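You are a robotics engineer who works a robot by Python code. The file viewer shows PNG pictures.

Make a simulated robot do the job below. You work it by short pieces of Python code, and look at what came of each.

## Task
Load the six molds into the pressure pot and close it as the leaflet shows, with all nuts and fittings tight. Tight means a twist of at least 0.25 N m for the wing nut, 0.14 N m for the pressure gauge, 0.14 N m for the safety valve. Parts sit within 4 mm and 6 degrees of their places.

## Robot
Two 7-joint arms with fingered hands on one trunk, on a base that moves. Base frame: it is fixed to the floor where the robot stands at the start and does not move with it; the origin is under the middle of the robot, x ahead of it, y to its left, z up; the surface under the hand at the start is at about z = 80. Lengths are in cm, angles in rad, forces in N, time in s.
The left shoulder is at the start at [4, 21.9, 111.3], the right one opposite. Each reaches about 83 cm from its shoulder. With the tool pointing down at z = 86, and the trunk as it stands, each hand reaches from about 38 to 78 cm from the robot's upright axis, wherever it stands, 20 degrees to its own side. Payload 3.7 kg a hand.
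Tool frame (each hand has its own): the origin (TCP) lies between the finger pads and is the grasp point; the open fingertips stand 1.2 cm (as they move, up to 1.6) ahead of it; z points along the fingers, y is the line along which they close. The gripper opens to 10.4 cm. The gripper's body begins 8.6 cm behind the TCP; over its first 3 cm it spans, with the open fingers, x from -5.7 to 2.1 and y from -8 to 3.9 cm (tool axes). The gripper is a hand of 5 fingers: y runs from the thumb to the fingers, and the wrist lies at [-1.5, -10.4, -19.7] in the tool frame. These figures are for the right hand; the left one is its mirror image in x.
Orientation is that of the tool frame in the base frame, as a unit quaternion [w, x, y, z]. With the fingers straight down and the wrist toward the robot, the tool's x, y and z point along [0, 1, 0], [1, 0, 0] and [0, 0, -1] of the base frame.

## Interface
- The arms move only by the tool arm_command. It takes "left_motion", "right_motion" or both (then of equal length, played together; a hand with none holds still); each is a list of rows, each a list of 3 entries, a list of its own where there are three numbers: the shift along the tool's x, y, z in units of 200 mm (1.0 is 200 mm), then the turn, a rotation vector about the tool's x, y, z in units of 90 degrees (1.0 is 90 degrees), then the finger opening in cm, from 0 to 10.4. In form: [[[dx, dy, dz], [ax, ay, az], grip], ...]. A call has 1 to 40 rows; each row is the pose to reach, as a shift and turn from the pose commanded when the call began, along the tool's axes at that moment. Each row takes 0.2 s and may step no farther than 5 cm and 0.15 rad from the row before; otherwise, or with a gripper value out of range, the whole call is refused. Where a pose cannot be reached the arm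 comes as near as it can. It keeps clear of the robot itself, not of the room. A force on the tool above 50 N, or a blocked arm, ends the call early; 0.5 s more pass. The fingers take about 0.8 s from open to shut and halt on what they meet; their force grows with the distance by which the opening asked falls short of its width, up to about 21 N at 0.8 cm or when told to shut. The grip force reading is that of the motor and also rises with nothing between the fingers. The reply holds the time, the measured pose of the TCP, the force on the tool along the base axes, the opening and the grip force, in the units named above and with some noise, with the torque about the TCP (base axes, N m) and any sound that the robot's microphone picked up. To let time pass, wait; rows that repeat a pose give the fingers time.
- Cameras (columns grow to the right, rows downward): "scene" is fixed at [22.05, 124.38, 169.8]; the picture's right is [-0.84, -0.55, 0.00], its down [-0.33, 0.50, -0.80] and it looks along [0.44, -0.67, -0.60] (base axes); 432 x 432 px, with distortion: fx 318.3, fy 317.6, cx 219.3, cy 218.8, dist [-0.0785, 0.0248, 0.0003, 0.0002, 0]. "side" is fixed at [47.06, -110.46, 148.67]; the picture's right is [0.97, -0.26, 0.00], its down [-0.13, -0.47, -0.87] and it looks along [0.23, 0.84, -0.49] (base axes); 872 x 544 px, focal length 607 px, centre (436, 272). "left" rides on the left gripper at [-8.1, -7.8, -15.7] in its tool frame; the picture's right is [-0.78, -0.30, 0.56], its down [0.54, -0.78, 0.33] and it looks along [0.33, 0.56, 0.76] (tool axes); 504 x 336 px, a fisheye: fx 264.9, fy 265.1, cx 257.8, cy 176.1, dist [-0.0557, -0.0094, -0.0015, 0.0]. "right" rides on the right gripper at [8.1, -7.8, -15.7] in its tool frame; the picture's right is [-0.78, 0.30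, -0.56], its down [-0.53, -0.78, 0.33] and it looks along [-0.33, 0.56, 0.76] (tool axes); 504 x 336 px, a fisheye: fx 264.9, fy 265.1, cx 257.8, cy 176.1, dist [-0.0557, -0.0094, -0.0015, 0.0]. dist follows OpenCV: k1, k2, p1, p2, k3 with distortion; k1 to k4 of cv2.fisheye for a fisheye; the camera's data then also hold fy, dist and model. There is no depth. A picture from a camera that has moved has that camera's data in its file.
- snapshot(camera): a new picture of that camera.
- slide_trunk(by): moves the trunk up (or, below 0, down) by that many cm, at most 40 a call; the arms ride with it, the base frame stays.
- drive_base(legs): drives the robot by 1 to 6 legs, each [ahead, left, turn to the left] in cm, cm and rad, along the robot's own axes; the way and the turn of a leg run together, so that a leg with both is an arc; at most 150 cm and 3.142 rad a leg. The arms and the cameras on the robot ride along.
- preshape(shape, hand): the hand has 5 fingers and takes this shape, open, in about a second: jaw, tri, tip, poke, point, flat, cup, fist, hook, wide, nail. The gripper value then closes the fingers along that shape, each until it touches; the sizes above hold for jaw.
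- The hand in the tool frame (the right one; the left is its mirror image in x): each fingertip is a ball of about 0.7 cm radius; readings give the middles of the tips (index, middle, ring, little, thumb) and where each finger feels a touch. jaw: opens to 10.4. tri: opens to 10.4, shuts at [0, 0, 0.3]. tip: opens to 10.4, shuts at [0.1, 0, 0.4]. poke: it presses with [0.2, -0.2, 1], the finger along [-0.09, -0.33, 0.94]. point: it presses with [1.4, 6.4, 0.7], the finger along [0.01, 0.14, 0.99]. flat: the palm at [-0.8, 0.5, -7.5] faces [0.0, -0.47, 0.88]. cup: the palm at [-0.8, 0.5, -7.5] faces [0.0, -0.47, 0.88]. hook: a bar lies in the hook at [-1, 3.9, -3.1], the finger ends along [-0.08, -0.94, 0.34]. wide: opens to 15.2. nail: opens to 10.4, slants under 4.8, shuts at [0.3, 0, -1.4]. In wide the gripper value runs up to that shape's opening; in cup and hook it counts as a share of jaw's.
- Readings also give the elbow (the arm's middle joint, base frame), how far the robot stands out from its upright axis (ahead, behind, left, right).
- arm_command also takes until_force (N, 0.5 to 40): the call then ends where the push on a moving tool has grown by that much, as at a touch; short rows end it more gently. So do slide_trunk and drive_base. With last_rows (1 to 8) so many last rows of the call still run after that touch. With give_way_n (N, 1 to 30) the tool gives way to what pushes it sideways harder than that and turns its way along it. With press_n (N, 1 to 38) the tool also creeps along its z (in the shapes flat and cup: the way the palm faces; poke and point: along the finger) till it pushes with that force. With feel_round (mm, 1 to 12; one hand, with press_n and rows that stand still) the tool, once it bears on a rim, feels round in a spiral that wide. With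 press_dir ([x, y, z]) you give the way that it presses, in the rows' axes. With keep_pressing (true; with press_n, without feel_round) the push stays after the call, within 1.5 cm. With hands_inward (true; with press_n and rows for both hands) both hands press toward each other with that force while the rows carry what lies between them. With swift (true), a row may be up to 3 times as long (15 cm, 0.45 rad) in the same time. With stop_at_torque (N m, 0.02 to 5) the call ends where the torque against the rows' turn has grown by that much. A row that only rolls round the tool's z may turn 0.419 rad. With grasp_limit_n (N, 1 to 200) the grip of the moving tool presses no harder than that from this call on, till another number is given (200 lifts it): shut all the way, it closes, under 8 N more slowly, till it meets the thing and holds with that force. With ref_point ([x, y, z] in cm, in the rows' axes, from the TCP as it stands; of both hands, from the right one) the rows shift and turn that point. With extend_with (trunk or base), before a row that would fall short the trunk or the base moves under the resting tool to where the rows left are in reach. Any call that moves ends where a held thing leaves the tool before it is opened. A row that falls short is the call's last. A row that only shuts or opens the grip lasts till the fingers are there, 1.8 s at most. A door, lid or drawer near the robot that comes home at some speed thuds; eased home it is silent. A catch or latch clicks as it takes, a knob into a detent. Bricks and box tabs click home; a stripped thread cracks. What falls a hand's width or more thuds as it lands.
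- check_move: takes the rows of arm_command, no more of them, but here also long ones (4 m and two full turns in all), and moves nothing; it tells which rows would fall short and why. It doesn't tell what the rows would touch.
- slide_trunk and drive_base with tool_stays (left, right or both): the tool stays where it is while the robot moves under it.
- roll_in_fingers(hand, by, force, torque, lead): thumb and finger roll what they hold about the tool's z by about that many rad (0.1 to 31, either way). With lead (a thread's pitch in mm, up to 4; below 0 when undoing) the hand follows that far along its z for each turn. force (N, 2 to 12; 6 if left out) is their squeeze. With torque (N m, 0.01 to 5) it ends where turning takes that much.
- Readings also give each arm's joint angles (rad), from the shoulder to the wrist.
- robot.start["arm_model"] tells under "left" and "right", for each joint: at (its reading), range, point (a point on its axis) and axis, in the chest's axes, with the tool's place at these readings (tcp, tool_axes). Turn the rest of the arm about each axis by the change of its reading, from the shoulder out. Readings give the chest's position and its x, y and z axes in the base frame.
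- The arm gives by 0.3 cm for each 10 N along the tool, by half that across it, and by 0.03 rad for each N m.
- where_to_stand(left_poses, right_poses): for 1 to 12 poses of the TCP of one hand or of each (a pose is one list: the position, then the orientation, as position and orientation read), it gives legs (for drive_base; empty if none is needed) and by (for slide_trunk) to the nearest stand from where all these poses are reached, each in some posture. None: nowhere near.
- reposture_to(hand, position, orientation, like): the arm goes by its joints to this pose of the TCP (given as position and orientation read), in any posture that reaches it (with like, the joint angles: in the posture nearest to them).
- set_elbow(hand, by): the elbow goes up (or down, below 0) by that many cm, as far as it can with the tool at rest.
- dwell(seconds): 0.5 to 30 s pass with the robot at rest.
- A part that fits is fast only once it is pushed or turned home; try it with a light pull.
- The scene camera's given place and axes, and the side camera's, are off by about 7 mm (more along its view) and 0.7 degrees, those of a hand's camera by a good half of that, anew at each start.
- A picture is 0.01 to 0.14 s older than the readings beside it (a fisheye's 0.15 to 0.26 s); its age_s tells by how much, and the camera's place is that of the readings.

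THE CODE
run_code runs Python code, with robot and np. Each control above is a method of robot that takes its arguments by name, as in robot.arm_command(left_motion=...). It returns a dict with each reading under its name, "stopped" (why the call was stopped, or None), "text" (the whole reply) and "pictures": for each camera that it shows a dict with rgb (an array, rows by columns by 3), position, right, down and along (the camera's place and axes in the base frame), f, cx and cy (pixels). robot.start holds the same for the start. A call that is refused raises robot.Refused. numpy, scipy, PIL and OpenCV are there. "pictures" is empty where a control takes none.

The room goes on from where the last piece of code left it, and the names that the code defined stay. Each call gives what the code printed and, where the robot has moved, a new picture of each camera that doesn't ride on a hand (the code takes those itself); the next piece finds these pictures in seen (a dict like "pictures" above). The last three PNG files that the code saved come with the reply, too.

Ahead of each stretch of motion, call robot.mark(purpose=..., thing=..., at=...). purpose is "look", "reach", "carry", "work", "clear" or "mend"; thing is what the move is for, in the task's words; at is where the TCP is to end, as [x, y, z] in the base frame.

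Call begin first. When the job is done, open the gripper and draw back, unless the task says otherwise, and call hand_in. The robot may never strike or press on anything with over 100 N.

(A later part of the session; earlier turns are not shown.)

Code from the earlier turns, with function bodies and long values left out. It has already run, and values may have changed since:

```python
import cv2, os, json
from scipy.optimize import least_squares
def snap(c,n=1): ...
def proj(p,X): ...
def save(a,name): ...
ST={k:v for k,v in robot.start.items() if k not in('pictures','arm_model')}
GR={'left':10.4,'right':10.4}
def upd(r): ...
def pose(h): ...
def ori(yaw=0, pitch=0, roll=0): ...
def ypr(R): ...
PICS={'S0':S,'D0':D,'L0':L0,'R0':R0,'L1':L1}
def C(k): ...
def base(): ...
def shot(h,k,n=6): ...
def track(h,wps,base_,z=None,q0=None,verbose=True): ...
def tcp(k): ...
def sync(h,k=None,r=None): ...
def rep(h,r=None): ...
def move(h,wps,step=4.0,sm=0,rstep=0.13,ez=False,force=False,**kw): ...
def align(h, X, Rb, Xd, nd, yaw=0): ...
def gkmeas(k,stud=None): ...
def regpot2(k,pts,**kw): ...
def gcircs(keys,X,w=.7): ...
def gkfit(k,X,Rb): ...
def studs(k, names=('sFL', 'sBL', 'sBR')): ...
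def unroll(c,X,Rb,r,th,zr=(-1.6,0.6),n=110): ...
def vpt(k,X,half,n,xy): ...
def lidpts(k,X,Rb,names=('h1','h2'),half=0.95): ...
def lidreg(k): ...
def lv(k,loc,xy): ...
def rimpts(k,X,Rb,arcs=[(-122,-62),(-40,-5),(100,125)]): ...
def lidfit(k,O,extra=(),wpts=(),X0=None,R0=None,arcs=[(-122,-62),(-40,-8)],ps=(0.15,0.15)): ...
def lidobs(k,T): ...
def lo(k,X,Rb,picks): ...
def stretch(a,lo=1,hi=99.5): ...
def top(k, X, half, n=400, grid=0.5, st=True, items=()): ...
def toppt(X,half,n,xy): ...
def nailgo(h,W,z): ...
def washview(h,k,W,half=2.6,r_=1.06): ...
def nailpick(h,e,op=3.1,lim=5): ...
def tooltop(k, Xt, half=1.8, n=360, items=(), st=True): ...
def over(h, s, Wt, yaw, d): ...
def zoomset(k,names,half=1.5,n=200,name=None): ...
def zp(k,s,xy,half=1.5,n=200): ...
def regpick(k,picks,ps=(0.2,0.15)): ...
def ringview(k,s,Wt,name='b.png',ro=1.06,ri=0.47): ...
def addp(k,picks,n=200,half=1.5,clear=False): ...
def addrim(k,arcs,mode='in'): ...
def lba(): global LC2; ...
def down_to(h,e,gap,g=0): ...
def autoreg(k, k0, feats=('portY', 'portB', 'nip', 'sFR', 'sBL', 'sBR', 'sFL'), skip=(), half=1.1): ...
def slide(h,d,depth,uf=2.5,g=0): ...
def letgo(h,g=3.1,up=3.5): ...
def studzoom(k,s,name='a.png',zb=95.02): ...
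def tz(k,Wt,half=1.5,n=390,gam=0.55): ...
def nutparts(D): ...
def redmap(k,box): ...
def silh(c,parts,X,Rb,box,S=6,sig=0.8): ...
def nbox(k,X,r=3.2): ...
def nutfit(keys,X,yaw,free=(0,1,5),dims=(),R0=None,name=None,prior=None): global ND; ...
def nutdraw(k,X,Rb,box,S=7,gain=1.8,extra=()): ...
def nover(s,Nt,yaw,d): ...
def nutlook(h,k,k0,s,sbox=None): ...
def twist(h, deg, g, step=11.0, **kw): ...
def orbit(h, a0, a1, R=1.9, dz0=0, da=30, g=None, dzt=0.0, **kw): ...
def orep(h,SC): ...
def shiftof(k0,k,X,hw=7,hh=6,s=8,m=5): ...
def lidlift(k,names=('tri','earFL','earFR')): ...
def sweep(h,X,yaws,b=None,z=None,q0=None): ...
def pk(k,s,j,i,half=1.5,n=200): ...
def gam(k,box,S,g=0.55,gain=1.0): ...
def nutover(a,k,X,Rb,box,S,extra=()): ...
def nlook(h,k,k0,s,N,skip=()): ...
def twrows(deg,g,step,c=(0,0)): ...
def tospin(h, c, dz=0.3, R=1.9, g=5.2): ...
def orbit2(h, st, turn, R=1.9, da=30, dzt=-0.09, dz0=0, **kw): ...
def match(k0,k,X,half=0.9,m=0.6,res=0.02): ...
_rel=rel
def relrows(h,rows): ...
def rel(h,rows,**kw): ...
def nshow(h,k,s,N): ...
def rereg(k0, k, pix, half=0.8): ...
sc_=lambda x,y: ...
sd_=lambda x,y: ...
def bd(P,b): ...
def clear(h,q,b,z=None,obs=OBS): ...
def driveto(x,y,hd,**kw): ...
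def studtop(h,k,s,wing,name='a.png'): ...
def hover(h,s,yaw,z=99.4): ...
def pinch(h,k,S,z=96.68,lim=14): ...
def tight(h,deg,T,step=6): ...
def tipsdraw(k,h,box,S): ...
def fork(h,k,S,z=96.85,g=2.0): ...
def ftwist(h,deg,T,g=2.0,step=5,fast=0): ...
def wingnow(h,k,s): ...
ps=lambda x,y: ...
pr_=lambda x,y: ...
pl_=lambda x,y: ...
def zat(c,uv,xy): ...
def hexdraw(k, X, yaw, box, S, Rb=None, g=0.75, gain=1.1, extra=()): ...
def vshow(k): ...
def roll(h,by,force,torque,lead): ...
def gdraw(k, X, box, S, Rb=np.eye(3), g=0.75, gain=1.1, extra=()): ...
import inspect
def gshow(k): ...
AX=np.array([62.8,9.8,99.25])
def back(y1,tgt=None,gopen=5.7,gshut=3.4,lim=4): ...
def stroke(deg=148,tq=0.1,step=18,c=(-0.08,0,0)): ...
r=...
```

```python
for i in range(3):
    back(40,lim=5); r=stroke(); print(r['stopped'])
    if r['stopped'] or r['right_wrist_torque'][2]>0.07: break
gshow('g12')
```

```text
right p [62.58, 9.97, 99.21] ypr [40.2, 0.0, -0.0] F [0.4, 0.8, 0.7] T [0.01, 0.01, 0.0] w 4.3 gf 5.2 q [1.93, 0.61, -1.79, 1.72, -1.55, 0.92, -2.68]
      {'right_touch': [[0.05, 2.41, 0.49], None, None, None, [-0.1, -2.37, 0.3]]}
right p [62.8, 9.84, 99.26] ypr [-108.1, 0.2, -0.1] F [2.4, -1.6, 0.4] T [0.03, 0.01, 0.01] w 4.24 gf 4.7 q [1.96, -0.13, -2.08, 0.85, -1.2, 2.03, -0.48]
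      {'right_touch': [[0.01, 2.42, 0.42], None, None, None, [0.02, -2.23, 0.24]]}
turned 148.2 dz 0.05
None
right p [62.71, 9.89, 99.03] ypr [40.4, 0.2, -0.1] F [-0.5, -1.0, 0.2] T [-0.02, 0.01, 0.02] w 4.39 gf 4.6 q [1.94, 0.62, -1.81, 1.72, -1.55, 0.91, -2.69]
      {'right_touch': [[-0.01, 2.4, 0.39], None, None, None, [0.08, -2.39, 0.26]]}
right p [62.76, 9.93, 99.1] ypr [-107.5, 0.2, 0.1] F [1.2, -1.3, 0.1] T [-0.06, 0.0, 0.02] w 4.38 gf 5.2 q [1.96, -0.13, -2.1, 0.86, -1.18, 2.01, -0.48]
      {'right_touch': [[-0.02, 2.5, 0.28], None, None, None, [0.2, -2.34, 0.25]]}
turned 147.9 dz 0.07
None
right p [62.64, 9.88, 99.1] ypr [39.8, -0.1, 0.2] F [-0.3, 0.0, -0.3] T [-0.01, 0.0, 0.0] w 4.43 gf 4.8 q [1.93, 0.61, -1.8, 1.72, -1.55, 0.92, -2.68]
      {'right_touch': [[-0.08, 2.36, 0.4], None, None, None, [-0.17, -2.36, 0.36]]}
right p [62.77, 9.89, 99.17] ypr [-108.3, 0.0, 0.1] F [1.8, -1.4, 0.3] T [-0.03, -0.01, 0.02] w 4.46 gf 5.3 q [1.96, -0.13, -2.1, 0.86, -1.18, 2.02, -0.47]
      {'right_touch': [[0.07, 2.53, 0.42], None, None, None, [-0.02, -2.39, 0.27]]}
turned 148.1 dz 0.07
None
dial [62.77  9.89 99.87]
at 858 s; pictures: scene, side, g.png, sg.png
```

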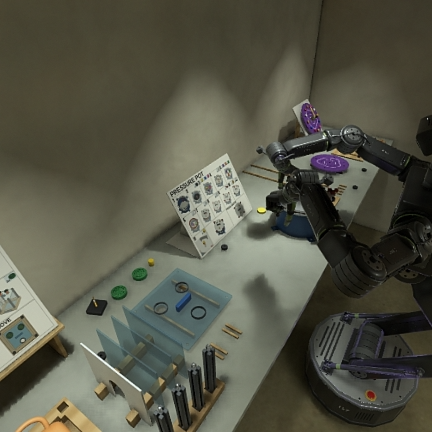

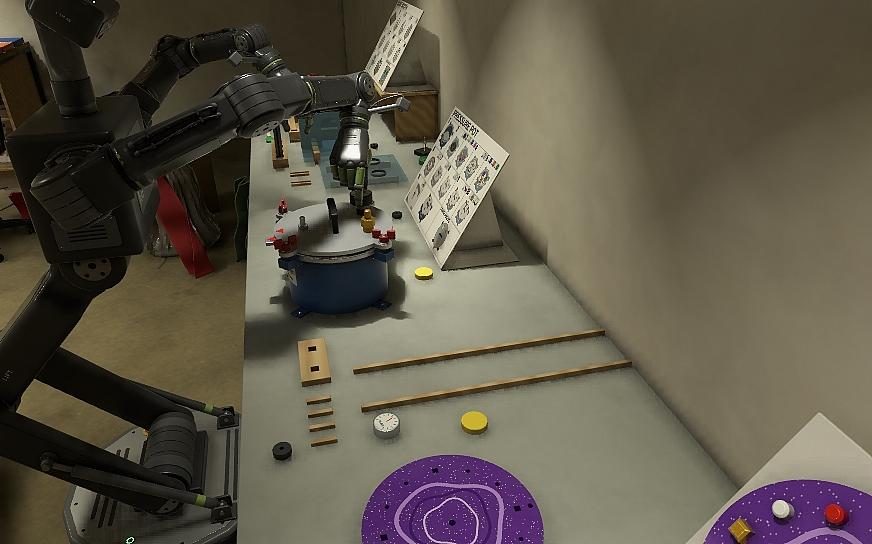

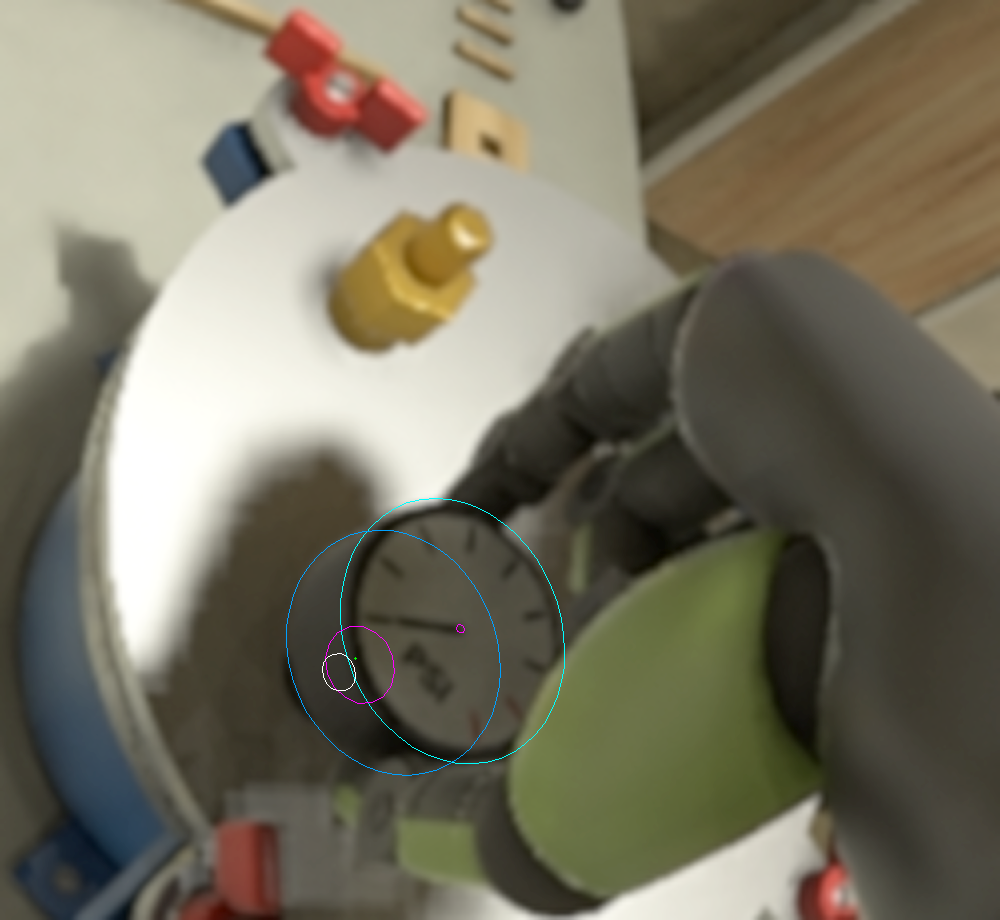

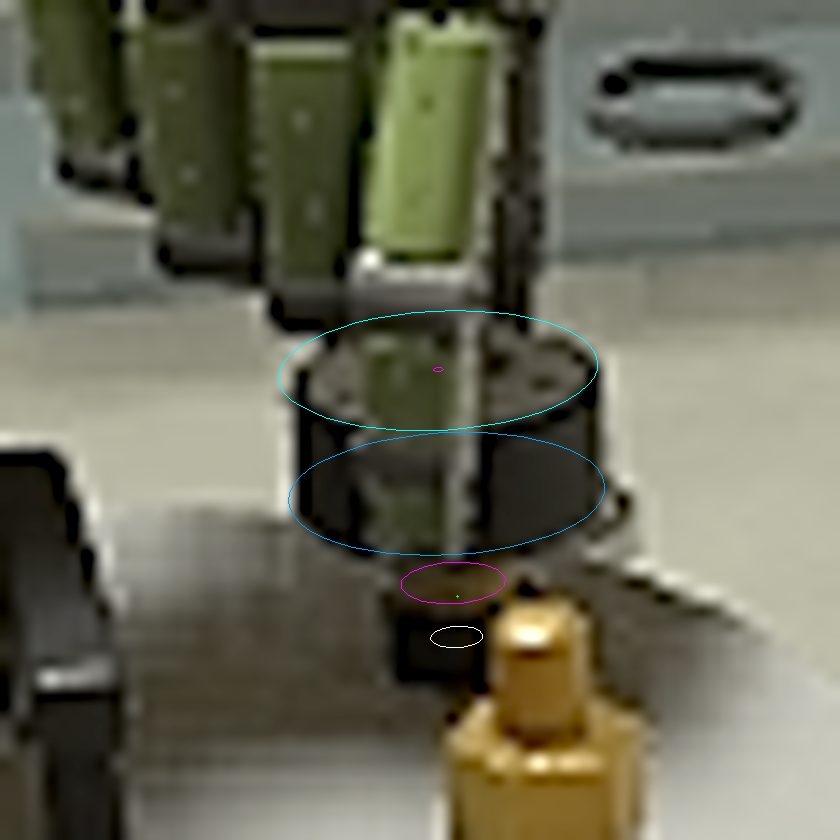

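```python
for i in range(2):
    back(40,lim=6); r=stroke(step=12); print(r['stopped'])
    if r['stopped'] or r['right_wrist_torque'][2]>0.07: break
gshow('g13')
```

```text
right p [62.7, 9.96, 99.2] ypr [40.3, -0.0, 0.2] F [0.2, 0.0, 0.4] T [0.0, -0.05, 0.02] w 4.21 gf 6.2 q [1.93, 0.61, -1.79, 1.71, -1.54, 0.92, -2.69]
      {'right_touch': [[0.0, 2.33, 0.39], None, None, None, [0.02, -2.43, 0.3]]}
right p [62.83, 9.81, 99.19] ypr [-107.9, 0.5, 0.2] F [1.5, -2.7, 0.5] T [0.03, -0.01, 0.03] w 4.21 gf 6.0 q [1.96, -0.13, -2.09, 0.86, -1.19, 2.03, -0.48]
      {'right_touch': [[-0.01, 2.44, 0.44], None, None, None, [0.05, -2.28, 0.31]]}
turned 148.2 dz -0.02
None
right p [62.74, 9.91, 99.27] ypr [40.1, 0.4, 0.2] F [-1.5, 0.4, 0.1] T [0.02, 0.04, 0.02] w 4.17 gf 6.3 q [1.94, 0.61, -1.81, 1.72, -1.54, 0.91, -2.68]
      {'right_touch': [[-0.07, 2.31, 0.43], None, None, None, [-0.11, -2.46, 0.22]]}
right p [62.8, 9.87, 99.19] ypr [-9.1, 0.2, 0.2] F [0.3, 0.4, -0.9] T [-0.03, 0.04, 0.02] w 4.0 gf 5.9 q [2.07, 0.4, -1.93, 1.77, -1.81, 1.29, -1.58]
     stopped in row 6 (right hand): the torque grew by the amount asked; the commanded pose is now the measured one {'right_touch': [[0.0, 2.4, 0.39], None, None, None, [0.12, -2.28, 0.29]]}
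turned 49.1 dz -0.08
stopped in row 6 (right hand): the torque grew by the amount asked; the commanded pose is now the measured one
dial [62.8   9.87 99.89]
at 871 s; pictures: scene, side, g.png, sg.png
```

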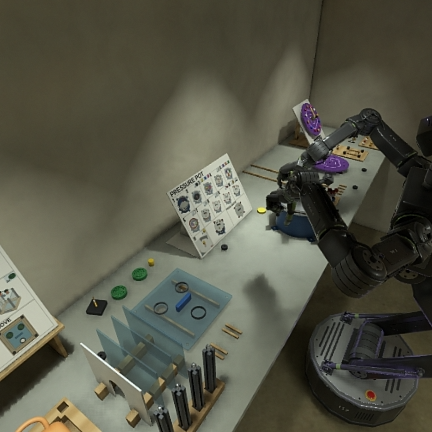

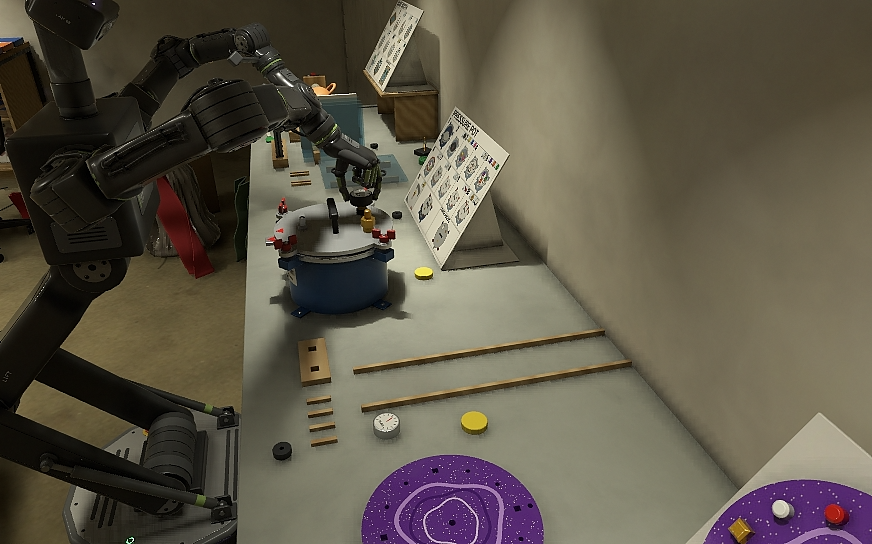

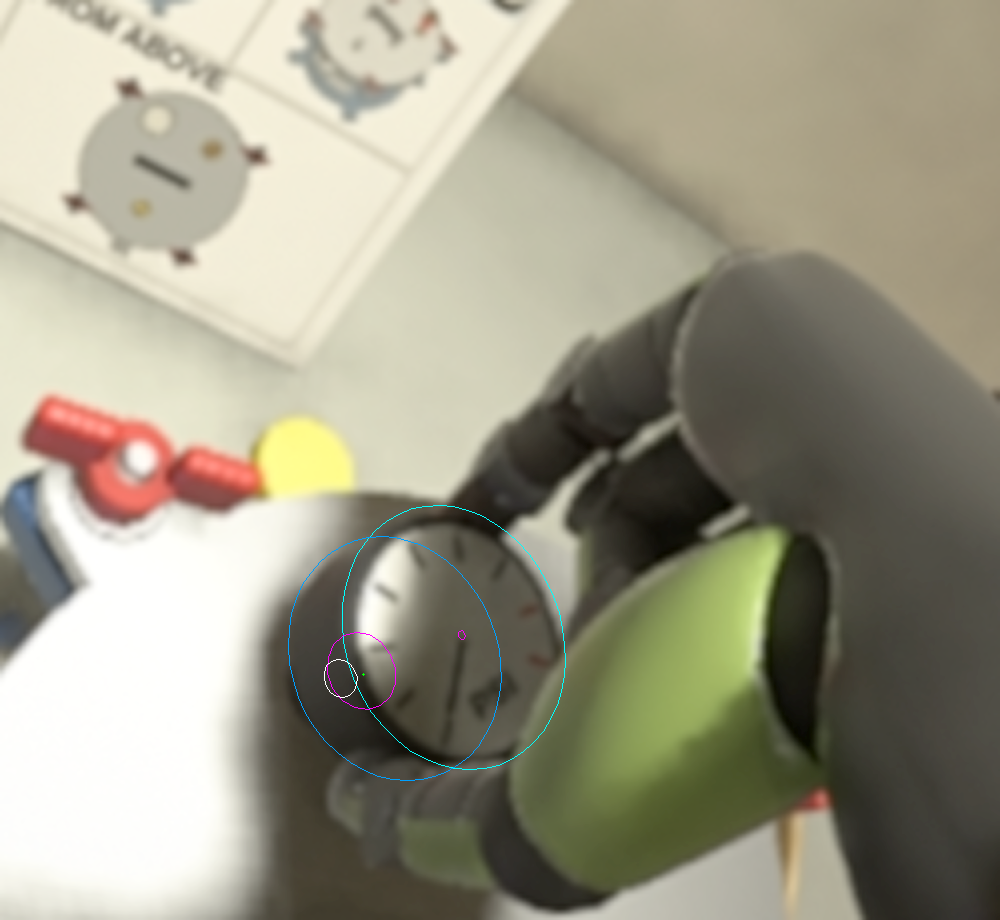

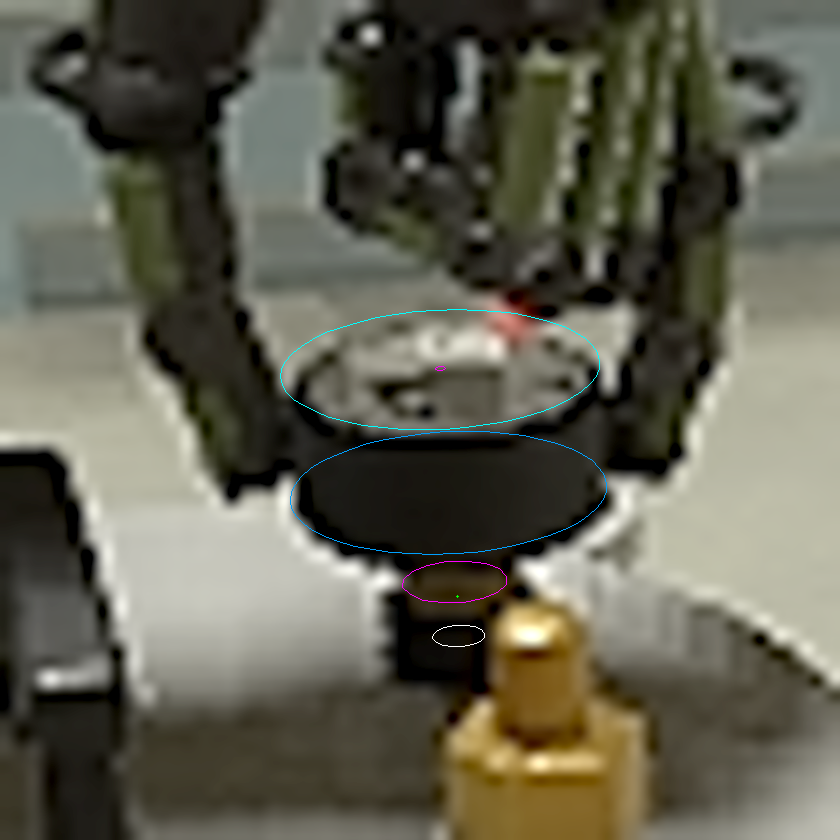

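```python
r=upd(robot.arm_command(right_motion=[[[0,0,0],[0,0,0],2.8]],grasp_limit_n=14)); rep('right',r); GR['right']=2.8
r=twist('right',60,2.8,step=2.0,stop_at_torque=0.2); print(r['stopped'])
print([l for l in r['text'].split('\n') if 'sound' in l or 'crack' in l])
gshow('g14')
```

```text
right p [62.81, 9.83, 99.16] ypr [-9.1, 0.2, 0.1] F [-0.2, 0.0, 0.6] T [0.01, -0.01, -0.02] w 4.08 gf 14.1 q [2.07, 0.4, -1.93, 1.77, -1.81, 1.29, -1.57]
      {'right_mean force': [-0.08, -0.44, 0.28], 'right_touch': [[0.0, 2.33, 0.4], None, None, None, [0.11, -2.38, 0.3]]}
right p [62.83, 9.88, 99.17] ypr [-16.3, 0.4, 0.1] F [0.1, 1.9, 0.2] T [0.03, 0.0, 0.15] w 4.1 gf 14.2 q [2.08, 0.36, -1.94, 1.74, -1.79, 1.36, -1.46]
     stopped in row 5 (right hand): the torque grew by the amount asked; the commanded pose is now the measured one {'right_touch': [[0.06, 2.28, 0.37], None, None, None, [-0.12, -2.37, 0.31]]}
turned 7.2 dz 0.01
stopped in row 5 (right hand): the torque grew by the amount asked; the commanded pose is now the measured one
[]
dial [62.82  9.88 99.87]
at 873 s; pictures: scene, side, g.png, sg.png
```

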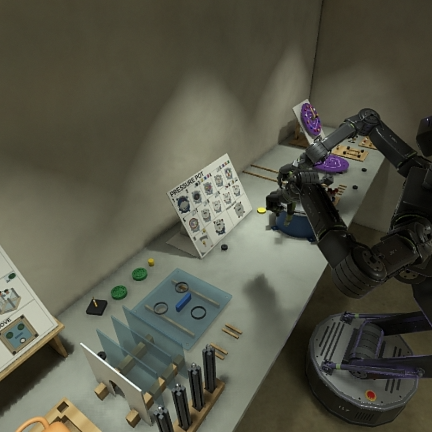

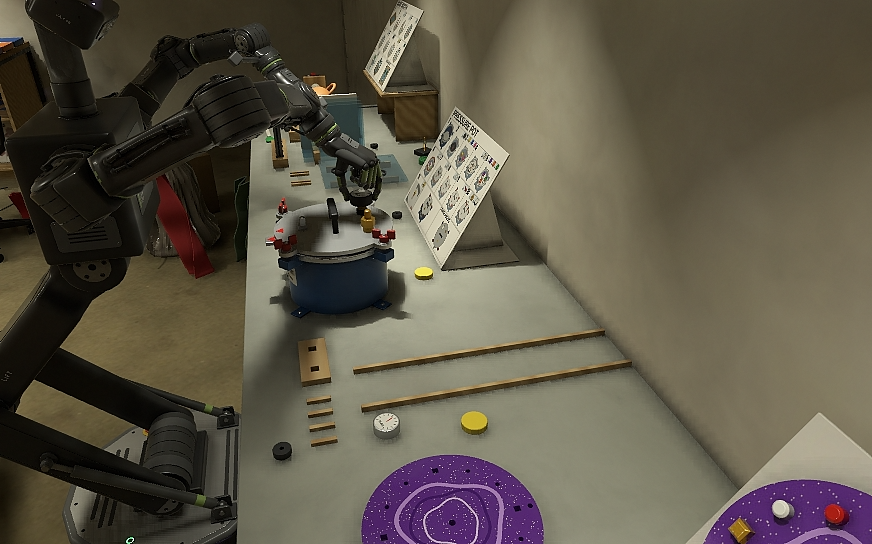

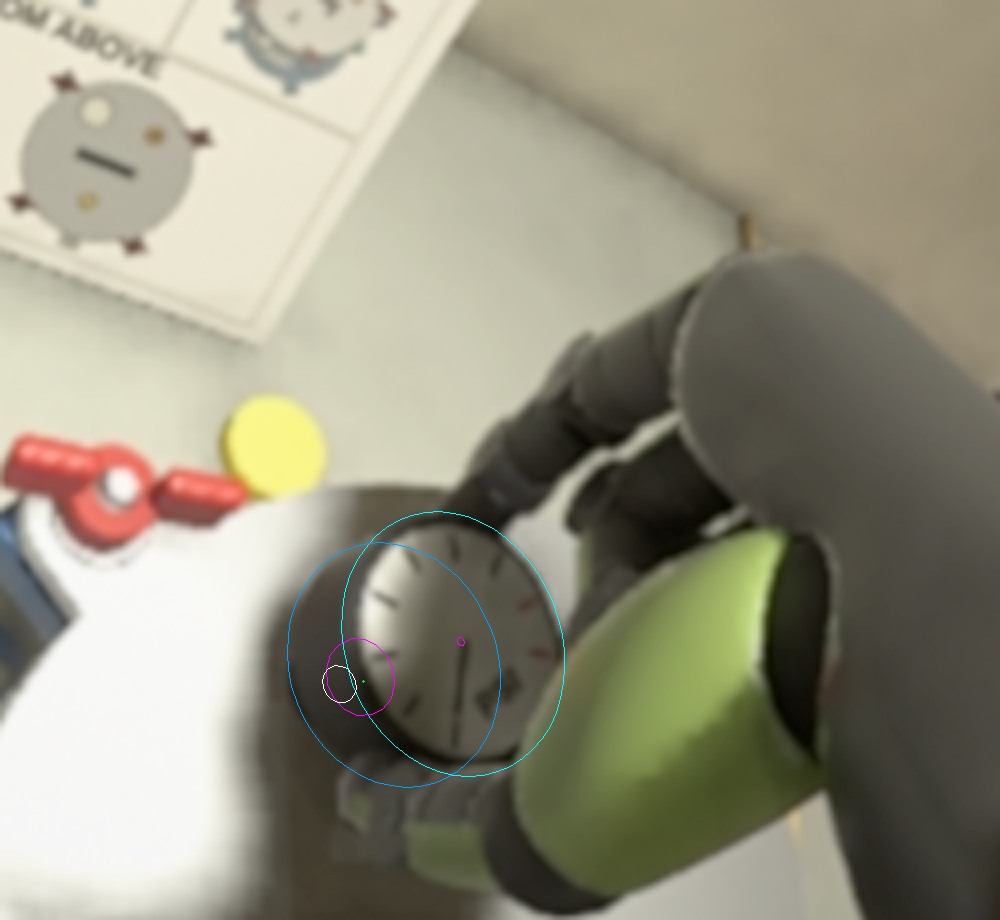

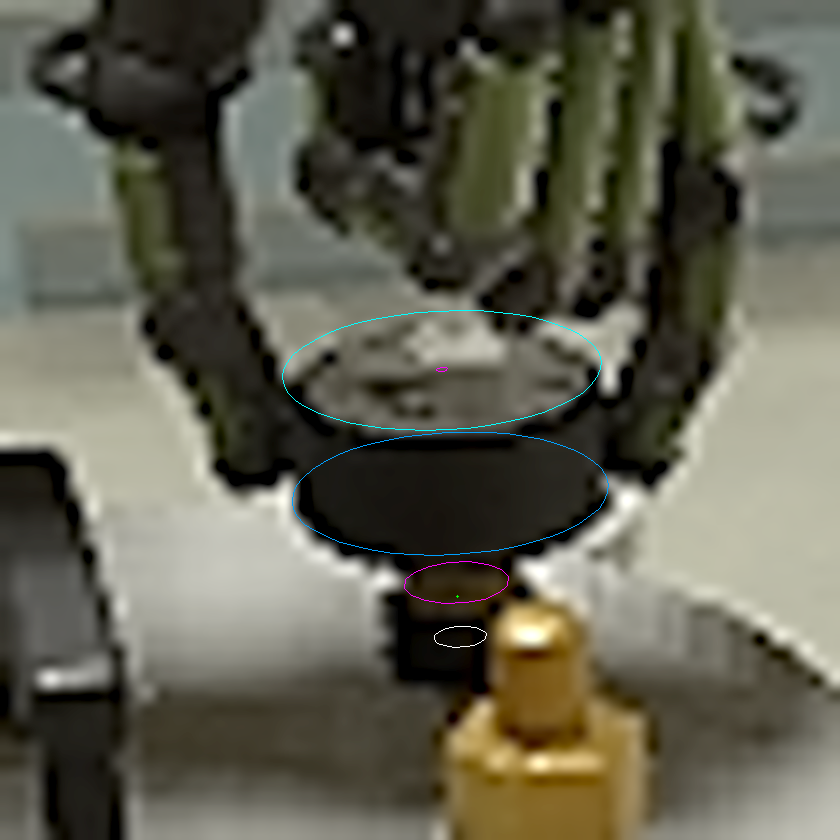

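```python
r=twist('right',6,2.8,step=0.75,stop_at_torque=0.07); print(r['stopped'])
print([l for l in r['text'].split('\n') if 'sound' in l or 'crack' in l], r['right_wrist_torque'])
```

```text
right p [62.76, 9.89, 99.15] ypr [-19.0, 0.4, 0.2] F [0.3, -1.7, 0.5] T [0.0, 0.02, 0.24] w 4.1 gf 14.0 q [2.08, 0.34, -1.94, 1.73, -1.78, 1.39, -1.42]
     stopped in row 5 (right hand): the torque grew by the amount asked; the commanded pose is now the measured one {'right_touch': [[0.04, 2.4, 0.39], None, None, None, [-0.07, -2.41, 0.3]]}
turned 2.7 dz -0.01
stopped in row 5 (right hand): the torque grew by the amount asked; the commanded pose is now the measured one
[] [0.0, 0.02, 0.24]
at 875 s; pictures: scene, side
```

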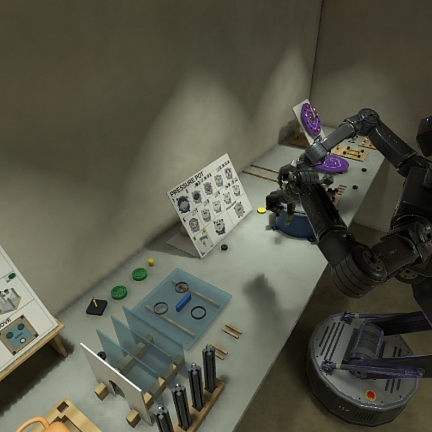

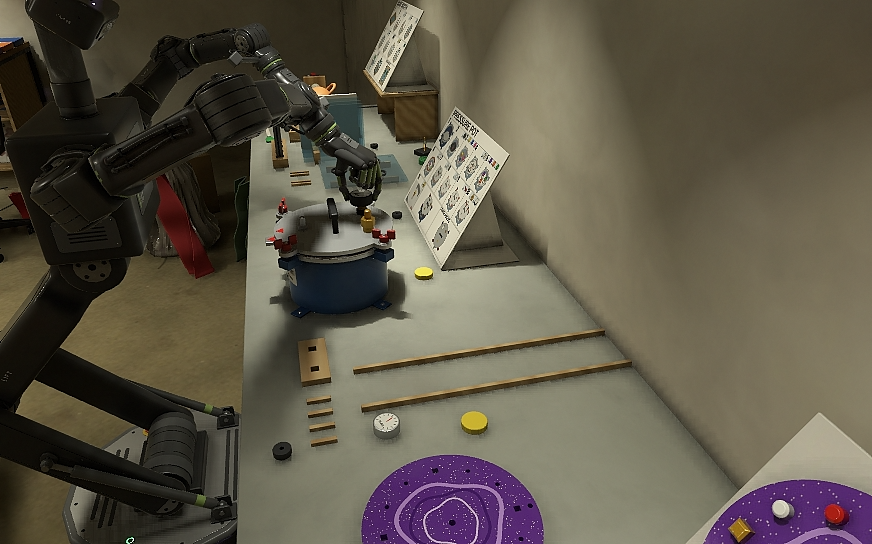

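```python
CAP=np.array([95.65,62.0,79.9])
pl,Rl=pose('left'); b0=base(); print(pl,b0)
for b in ([28,40,0],[26,38,0],[26,34,0],[24,40,0],[27,30,0]):
    for y in (-20,0,15):
        st=np.array([b[0]+pl[0]-b0[0],b[1]+pl[1]-b0[1],106])
        res=track('left',[(st,Rl),(CAP+[-3,0,10],ori(y)),(CAP+[0,0,1.5],ori(y))],np.array(b,float),verbose=False)
        print(b,y,'err %.1f'%res[-1][1],np.round(res[-1][0],2),np.round(res[-1][2]))
NIP=np.array([50.19,5.69,97.5])
for b in ([10,16,0],[10,8,0],[10,0,0],[6,8,0],[6,0,0],[14,16,0],[14,25,0]):
    sweep('left',NIP+[0,0,1],[-20,-40,-60,-80,-100],b)
sc=snap('scene',8); PICS['sc_cap']=sc
u=proj(C('sc_cap'),CAP[None]+[0,0,1])[0]; print(u)
save(gam('sc_cap',(int(u[0])-50,int(u[1])-40,int(u[0])+50,int(u[1])+60),8,0.8,1.1),'a.png')
print([k for k in PICS][:400])
```

```text
[ 52.27  40.09 105.91] [ 9.980e+00  1.595e+01 -4.000e-03]
[28, 40, 0] -20 err 0.0 [ 1.58  0.53 -1.98  0.99  1.74 -0.6   0.11] [ 60.  76. 110.]
[28, 40, 0] 0 err 0.0 [ 1.64  0.49 -2.1   1.09  1.37 -0.66  0.84] [ 61.  75. 112.]
[28, 40, 0] 15 err 0.0 [ 1.65  0.43 -2.11  1.09  1.23 -0.81  1.21] [ 61.  74. 112.]
[26, 38, 0] -20 err 0.0 [ 1.53  0.49 -1.91  0.8   1.86 -0.65 -0.1 ] [ 59.  73. 109.]
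[26, 38, 0] 0 err 0.0 [ 1.6   0.46 -2.07  0.93  1.5  -0.64  0.65] [ 59.  72. 111.]
[26, 38, 0] 15 err 0.0 [ 1.62  0.41 -2.1   0.94  1.33 -0.77  1.06] [ 60.  71. 111.]
[26, 34, 0] -20 err 0.0 [ 1.5   0.53 -1.87  0.73  1.95 -0.68 -0.26] [ 58.  70. 108.]
[26, 34, 0] 0 err 0.0 [ 1.59  0.52 -2.05  0.89  1.58 -0.63  0.51] [ 58.  70. 110.]
[26, 34, 0] 15 err 0.0 [ 1.62  0.48 -2.1   0.92  1.37 -0.73  0.96] [ 59.  69. 111.]
[24, 40, 0] -20 err 0.0 [ 1.48  0.36 -1.85  0.59  1.91 -0.7  -0.2 ] [ 58.  71. 108.]
[24, 40, 0] 0 err 0.0 [ 1.56  0.35 -2.02  0.75  1.58 -0.67  0.55] [ 58.  71. 110.]
[24, 40, 0] 15 err 0.0 [ 1.57  0.3  -2.07  0.75  1.41 -0.78  0.95] [ 59.  70. 110.]
[27, 30, 0] -20 err 0.0 [ 1.5   0.6  -1.86  0.74  2.   -0.69 -0.36] [ 58.  68. 108.]
[27, 30, 0] 0 err 0.0 [ 1.6   0.61 -2.05  0.92  1.62 -0.61  0.42] [ 58.  69. 111.]
[27, 30, 0] 15 err 0.0 [ 1.63  0.57 -2.11  0.96  1.39 -0.7   0.9 ] [ 58.  67. 111.]
left [50.2, 5.7, 98.5] base [10.0, 16.0, 0.0] None -20:0.0 -40:0.0 -60:0.0 -80:0.0 -100:0.0
left [50.2, 5.7, 98.5] base [10.0, 8.0, 0.0] None -20:0.0 -40:0.0 -60:0.0 -80:0.0 -100:0.0
left [50.2, 5.7, 98.5] base [10.0, 0.0, 0.0] None -20:0.0 -40:0.0 -60:0.0 -80:0.0 -100:0.0
left [50.2, 5.7, 98.5] base [6.0, 8.0, 0.0] None -20:0.0 -40:0.0 -60:0.0 -80:0.0 -100:0.0
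left [50.2, 5.7, 98.5] base [6.0, 0.0, 0.0] None -20:0.0 -40:0.0 -60:0.0 -80:0.0 -100:0.0
left [50.2, 5.7, 98.5] base [14.0, 16.0, 0.0] None -20:0.0 -40:0.0 -60:0.0 -80:0.0 -100:0.0
left [50.2, 5.7, 98.5] base [14.0, 25.0, 0.0] None -20:0.0 -40:0.0 -60:0.0 -80:0.0 -100:0.0
[150.64721894 262.28670957]
['S0', 'D0', 'L0', 'R0', 'L1', 'L2', 'R1', 'D1', 'L3', 'R2', 'D2', 'R3', 'D3', 'R4', 'R5', 'R6', 'D4', 'R7', 'L4', 'D5', 'S1', 'R8', 'D6', 'R9', 'D7', 'S2', 'R10', 'R11', 'R12', 'D8', 'R13', 'R14', 'R15', 'R16', 'R17', 'D9', 'S3', 'L5', 'R18', 'D10', 'R19', 'D11', 'R20', 'R21', 'R22', 'R23', 'D12', 'R24', 'R25', 'L6', 'Lba', 'Lbb', 'L7', 'L8', 'L9', 'Lka', 'Lkb', 'L10', 'L11', 'L12', 'S4', 'L13', 'R26', 'S5', 'L14', 'L15', 'R27', 'R28', 'R29', 'L16', 'D13', 'R30', 'R31', 'R32', 'R33', 'R34', 'R35', 'R36', 'R37', 'Lpa', 'Lpb', 'L17', 'Lq0', 'Lq1', 'Lq2', 'Lq3', 'L18', 'D14', 'L19', 'L20', 'L21', 'L22', 'L23', 'D15', 'D16', 'L24', 'Roa', 'Rob', 'or0', 'or0b', 'ors0', 'ors1', 'ors2', 'ors3', 'orv', 'orvs', 'gr0', 'gr1a', 'gr1b', 'gr2', 'gr2b', 'grs0', 'grs1', 'grs2', 'grv', 'grvs', 'gk_sc', 'gk0', 'gk0s', 'gk1', 'gk1s', 'gk2', 'gk3', 'gk3s', 'gk4', 'gk4s', 'gk5', 'gk5s', 'gk6', 'gk6s', 'gk7', 'gk7s', 'gk8', 'gk8s', 'gk9', 'gk9s', 'gk10', 'gk10s', 'ld0', 'ld0c', 'ld1', 'rw0', 'ld2', 'ld3', 'ld4', 'ld4c', 'ld5', 'ld5s', 'ld5c', 'ld6', 'ld6s', 'ld6c', 'ld7', 'ld7s', 'ld7c', 'ld8', 'ld8s', 'ld8c', 'lt0', 'wl1', 'wr1', 'wr2', 'wr3', 'wl2', 'wl3', 'wr4', 'wr4s', 'wr5', 'wr6', 'wr7', 'wr8', 'wr8s', 'wl4', 'wl5', 'wl6', 'wl7', 'wl8', 'wl9', 'wl10', 'wl11', 'wl12', 'wl13', 'wl14', 'wl15', 'wl16', 'wl17', 'wl18', 'wl19', 'wl20', 'wl21', 'wl22', 'wl23', 'na0', 'na1', 'na2', 'na2s', 'na3', 'na3s', 'na4', 'na4s', 'na5', 'na5s', 'na6', 'na6s', 'na7', 'na7s', 'w0', 'w0s', 'w0c', 'w1', 'w1s',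 'w2', 'w2s', 'w3', 'w3s', 'w4', 'w4s', 'w5', 'w5s', 'nb0', 'nb1', 'w6s', 'w7s', 'nb2', 'nb3', 'm0', 'm1', 'm2', 'm2s', 'nb4', 'nb4s', 'nb5', 'nb5s', 'nb6', 'nb6s', 'nb7', 'nb8', 'nb8s', 'nb9', 'nb10', 'nb10s', 'nc1', 'nc1s', 'nc2', 'nc4', 'nc4s', 'nc5', 'nc5s', 'nc6', 'nc6s', 'nc7', 'nc7s', 'nc8', 'nc9', 'nc9s', 'd0c', 'd0s', 'd1', 'd1s', 'nd0', 'nd0c', 'nd1', 'nd1c', 'nd2', 'nd3', 'nd4', 'nd4s', 'nd5', 'nd5s', 'nd6', 'nd6s', 'nd7', 'nd7s', 'nd8', 'nd9', 'nd9s', 'td0', 'td1', 'td1s', 'td2', 'td3', 'td4', 'td4s', 'td5', 'td5s', 'tc0', 'tc0s', 'tc1', 'tc1s', 'tb0', 'tb1', 'tb1s', 'ta0', 'ta1', 'ta1s', 'ta2', 'ta2s', 'td6', 'td7', 'td8', 'tc2', 'v0', 'tc3', 'tb2', 'tb3', 'tb4', 'tb5', 'v0s', 'v0c', 'v1', 'v1s', 'v2', 'v3', 'v3s', 'v4', 'v4s', 'v5', 'v5s', 'v6', 'v6s', 'v7', 'v7s', 'v8', 'v8s', 'v9', 'v10', 'g1', 'g1s', 'g2', 'g2s', 'g5', 's_g5', 'g6', 'g7', 's_g7', 'g8', 's_g8', 'g9', 's_g9', 'g10', 's_g10', 'g11', 's_g11', 'g12', 's_g12', 'g13', 's_g13', 'g14', 's_g14', 'sc_cap']
at 875 s; pictures: a.png
```

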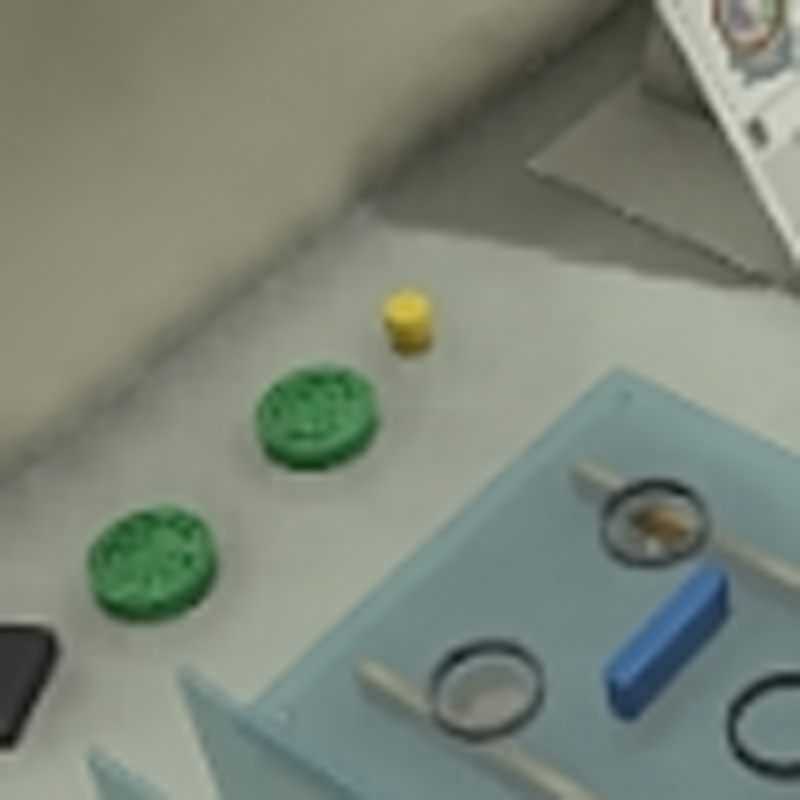

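```python
p,R=pose('right')
robot.mark(purpose='clear',thing='pressure gauge',at=[52,-17,106])
r=rel('right',[((0,0,0),0,6.0)],grasp_limit_n=10)
r=move('right',[(p+[0,0,4],R,6.0,2.0),(p+[-2,-5,8],ori(-12),6.0),((52,-17,106),ori(5),6.0)],step=4.5,sm=2)
shot('right','g15')
s=snap('side',8); PICS['s_g15']=s
save(gam('s_g15',(255,175,405,275),6,0.75,1.1),'a.png')
```

```text
right p [62.76, 9.92, 99.08] ypr [-19.3, 0.4, 0.1] F [-0.2, 0.0, -0.2] T [-0.01, 0.03, 0.02] w 5.99 gf 0.1 q [2.08, 0.34, -1.94, 1.73, -1.78, 1.39, -1.41]
      {'right_mean force': [-0.17, -0.36, 0.12]}
right p [52.29, -17.19, 105.85] ypr [4.8, 0.2, 0.3] F [0.1, 0.8, -0.7] T [-0.02, -0.03, 0.02] w 5.99 gf 0.0 q [2.28, 1.39, -1.81, 2.08, -1.61, 1.37, -2.51]
at 880 s; pictures: scene, side, a.png
```

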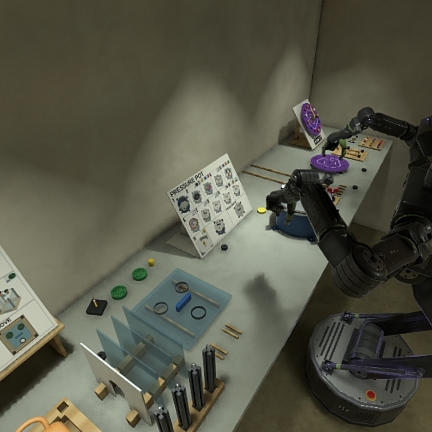

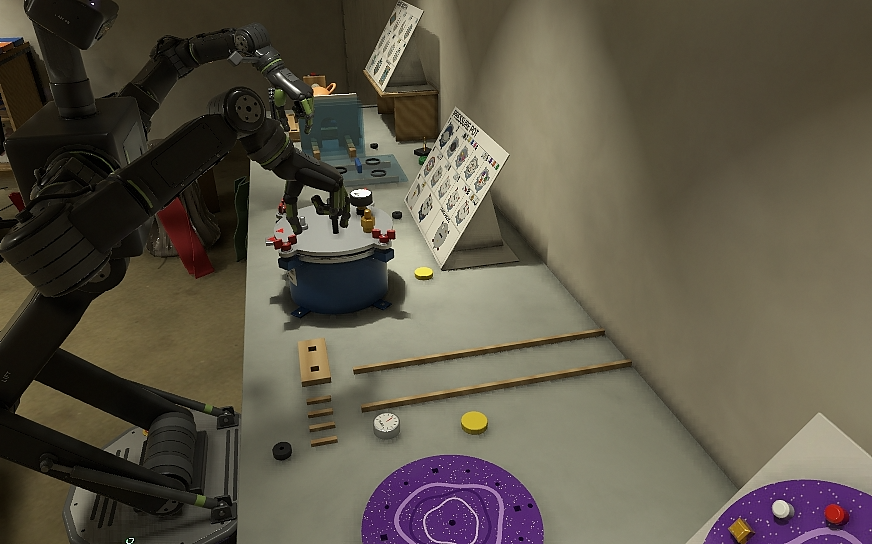

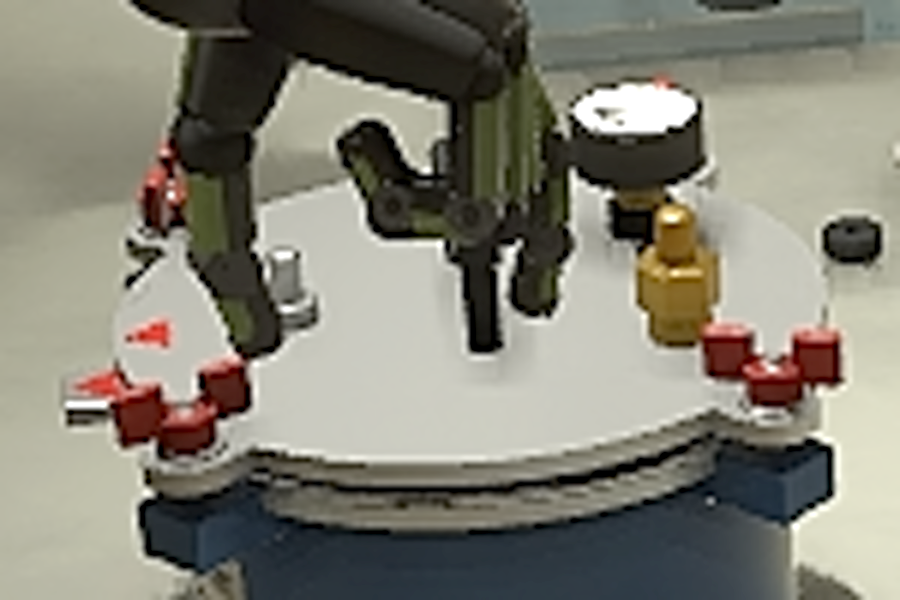

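```python
robot.mark(purpose='reach',thing='yellow cap',at=(CAP+[0,0,1.4]).round(1).tolist())
r=driveto(27,33,0); print(r['stopped'])
assert not r['stopped']
pl,Rl=pose('left')
Rc=ori(-22)
r=move('left',[((84,61,98),ori(-27),4.0),(CAP+[-1,0,10],Rc,4.0),(CAP+[0,0,6],Rc,4.0,2.5)],step=4.5,sm=2,ez=True)
shot('left','c1')
u=proj(C('c1'),CAP[None]+[0,0,1])[0]; print(u)
save(gam('c1',(int(u[0])-90,int(u[1])-80,int(u[0])+90,int(u[1])+70),5,0.8,1.1),'a.png')
```

```text
base [26.77, 33.92, -0.0] chest [27.02, 33.48, 110.65]
left p [68.94, 57.8, 105.94] ypr [-34.8, -0.1, -0.1] F [0.5, 0.4, 0.2] T [0.02, -0.03, -0.01] w 4.06 gf 0.0 q [2.35, 1.22, -1.94, 2.05, 1.83, -1.15, 0.23]
right p [69.12, 0.42, 105.81] ypr [5.2, 0.2, -0.0] F [0.2, 0.8, 0.3] T [-0.05, 0.0, 0.02] w 5.99 gf 0.1 q [2.28, 1.38, -1.81, 2.08, -1.61, 1.37, -2.52]
None
left p [95.61, 61.89, 86.05] ypr [-22.0, -0.2, 0.1] F [0.2, -0.1, -0.2] T [0.03, 0.0, -0.04] w 4.06 gf 0.0 q [1.62, 0.61, -1.92, 0.88, 1.94, -0.72, -0.22]
[287.90686493 234.36410372]
at 885 s; pictures: scene, side, a.png
```

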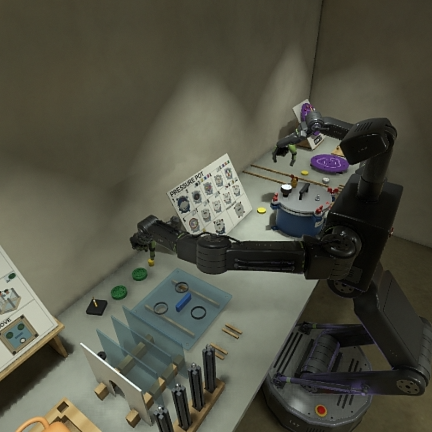

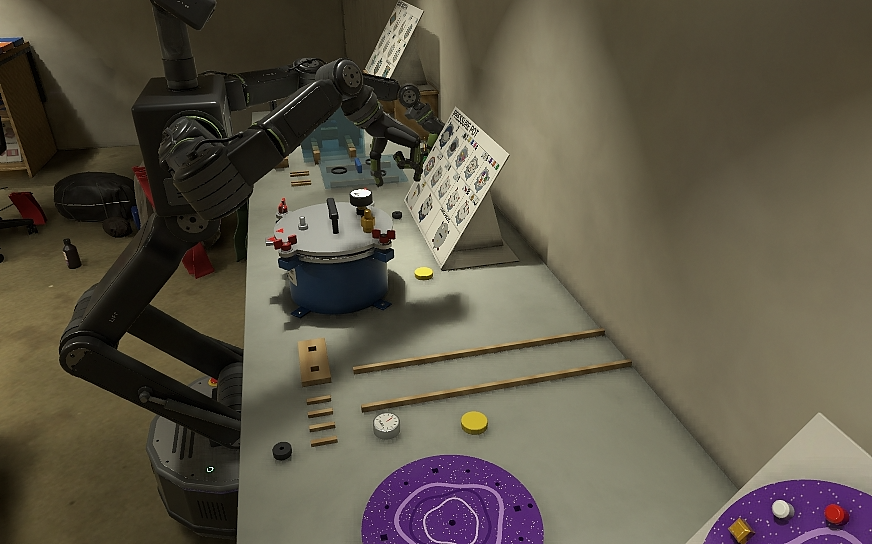

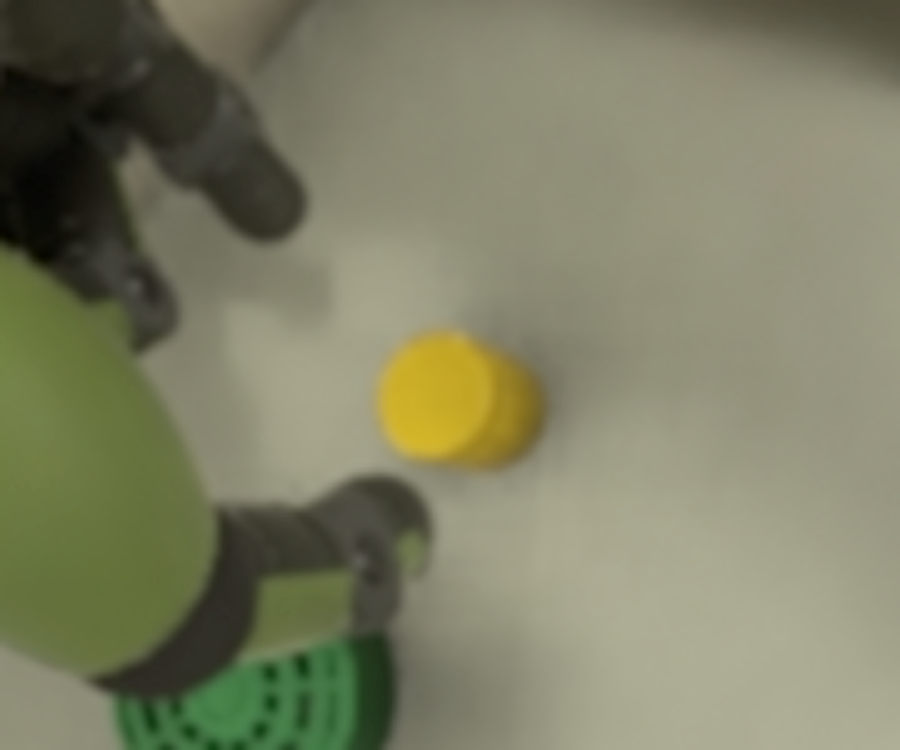

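```python
def youtline(k,box,S=8):
    im=np.asarray(PICS[k]['rgb'],float)[box[1]:box[3],box[0]:box[2]]
    im=cv2.resize(im,None,fx=S,fy=S,interpolation=cv2.INTER_CUBIC)
    sat=(im[...,0]+im[...,1])/2-im[...,2]
    bg=np.median(sat); hi=np.percentile(sat,97)
    val=(im[...,0]+im[...,1])/2
    s=sat/np.maximum(val,1); thr=(np.median(s)+np.percentile(s,97))/2
    m=(s>thr).astype(np.uint8); cs_,_=cv2.findContours(m,cv2.RETR_EXTERNAL,cv2.CHAIN_APPROX_NONE)
    c_=max(cs_,key=cv2.contourArea)[:,0,:].astype(float)
    return (c_+0.5)/S-0.5+np.array(box[:2])
def cylhull(c,X,r_,h,n=60,Rb=np.eye(3)):
    a=np.arange(n)*2*np.pi/n; P=np.r_[np.c_[r_*np.cos(a),r_*np.sin(a),np.zeros(n)],np.c_[r_*np.cos(a),r_*np.sin(a),np.full(n,h)]]
    return cv2.convexHull(proj(c,X+P@Rb.T).astype(np.float32))
def capdraw(k,X,r_,h,box,S,Rb=np.eye(3),g=0.8,extra=()):
    a=gam(k,box,S,g,1.1); c=C(k); b=np.array(box); t_=np.arange(40)*np.pi/20
    for z,col in ((0,(255,0,255)),(h,(0,255,255))):
        cv2.polylines(a,[np.round((proj(c,X+np.c_[r_*np.cos(t_),r_*np.sin(t_),np.full(40,z)]@Rb.T)-b[:2]+0.5)*S-0.5).astype(np.int32)],True,col,1)
    for P,col in extra:
        for q in (proj(c,np.array(P,float).reshape(-1,3))-b[:2]+0.5)*S-0.5: cv2.circle(a,tuple(np.round(q).astype(int).tolist()),2,col,-1)
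    return a
box=(260,205,320,260); O=youtline('c1',box)[::6]; c=C('c1')
def f(v):
    H=cylhull(c,np.array([v[0],v[1],79.9]),v[2],v[3]); return np.array([cv2.pointPolygonTest(H,(float(x),float(y)),True) for x,y in O])
s=least_squares(f,[95.7,61.8,1.0,2.2],diff_step=None,x_scale=1,jac='3-point',method='trf',loss='soft_l1') if False else None
from scipy.optimize import minimize
s=minimize(lambda v:np.mean(f(v)**2),[95.7,61.8,1.0,2.2],method='Nelder-Mead',options=dict(initial_simplex=np.array([95.7,61.8,1.0,2.2])+np.r_[np.zeros((1,4)),np.eye(4)*0.2],xatol=1e-3,fatol=1e-5))
print(s.x.round(2),np.sqrt(s.fun)); v=s.x
save(capdraw('c1',np.array([v[0],v[1],79.9]),v[2],v[3],box,14),'a.png')
p,R=tcp('c1'); print(p,pose('left')[0],R.T@(np.array([v[0],v[1],79.9])-p), ST['left_fingertips'])
print(proj(C('sc_cap'),np.array([[v[0],v[1],79.9+v[3]]])), np.array([100,222])+np.array([406,310])/8-0.5)
```

```text
[95.6  61.94  1.07  2.01] 0.28365158029259835
[95.51691653 61.89095378 86.01215715] [95.60845827 61.89047689 86.05107857] [0.07777033 0.07093178 6.11192248] [[0.04, 2.64, 0.37], [0.91, -0.4, -4.73], [2.44, -0.69, -5.51], [3.63, -0.87, -6.14], [0.0, -2.87, 0.21]]
[[150.49595738 260.39309216]] [150.25 260.25]
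at 885 s; pictures: a.png
```

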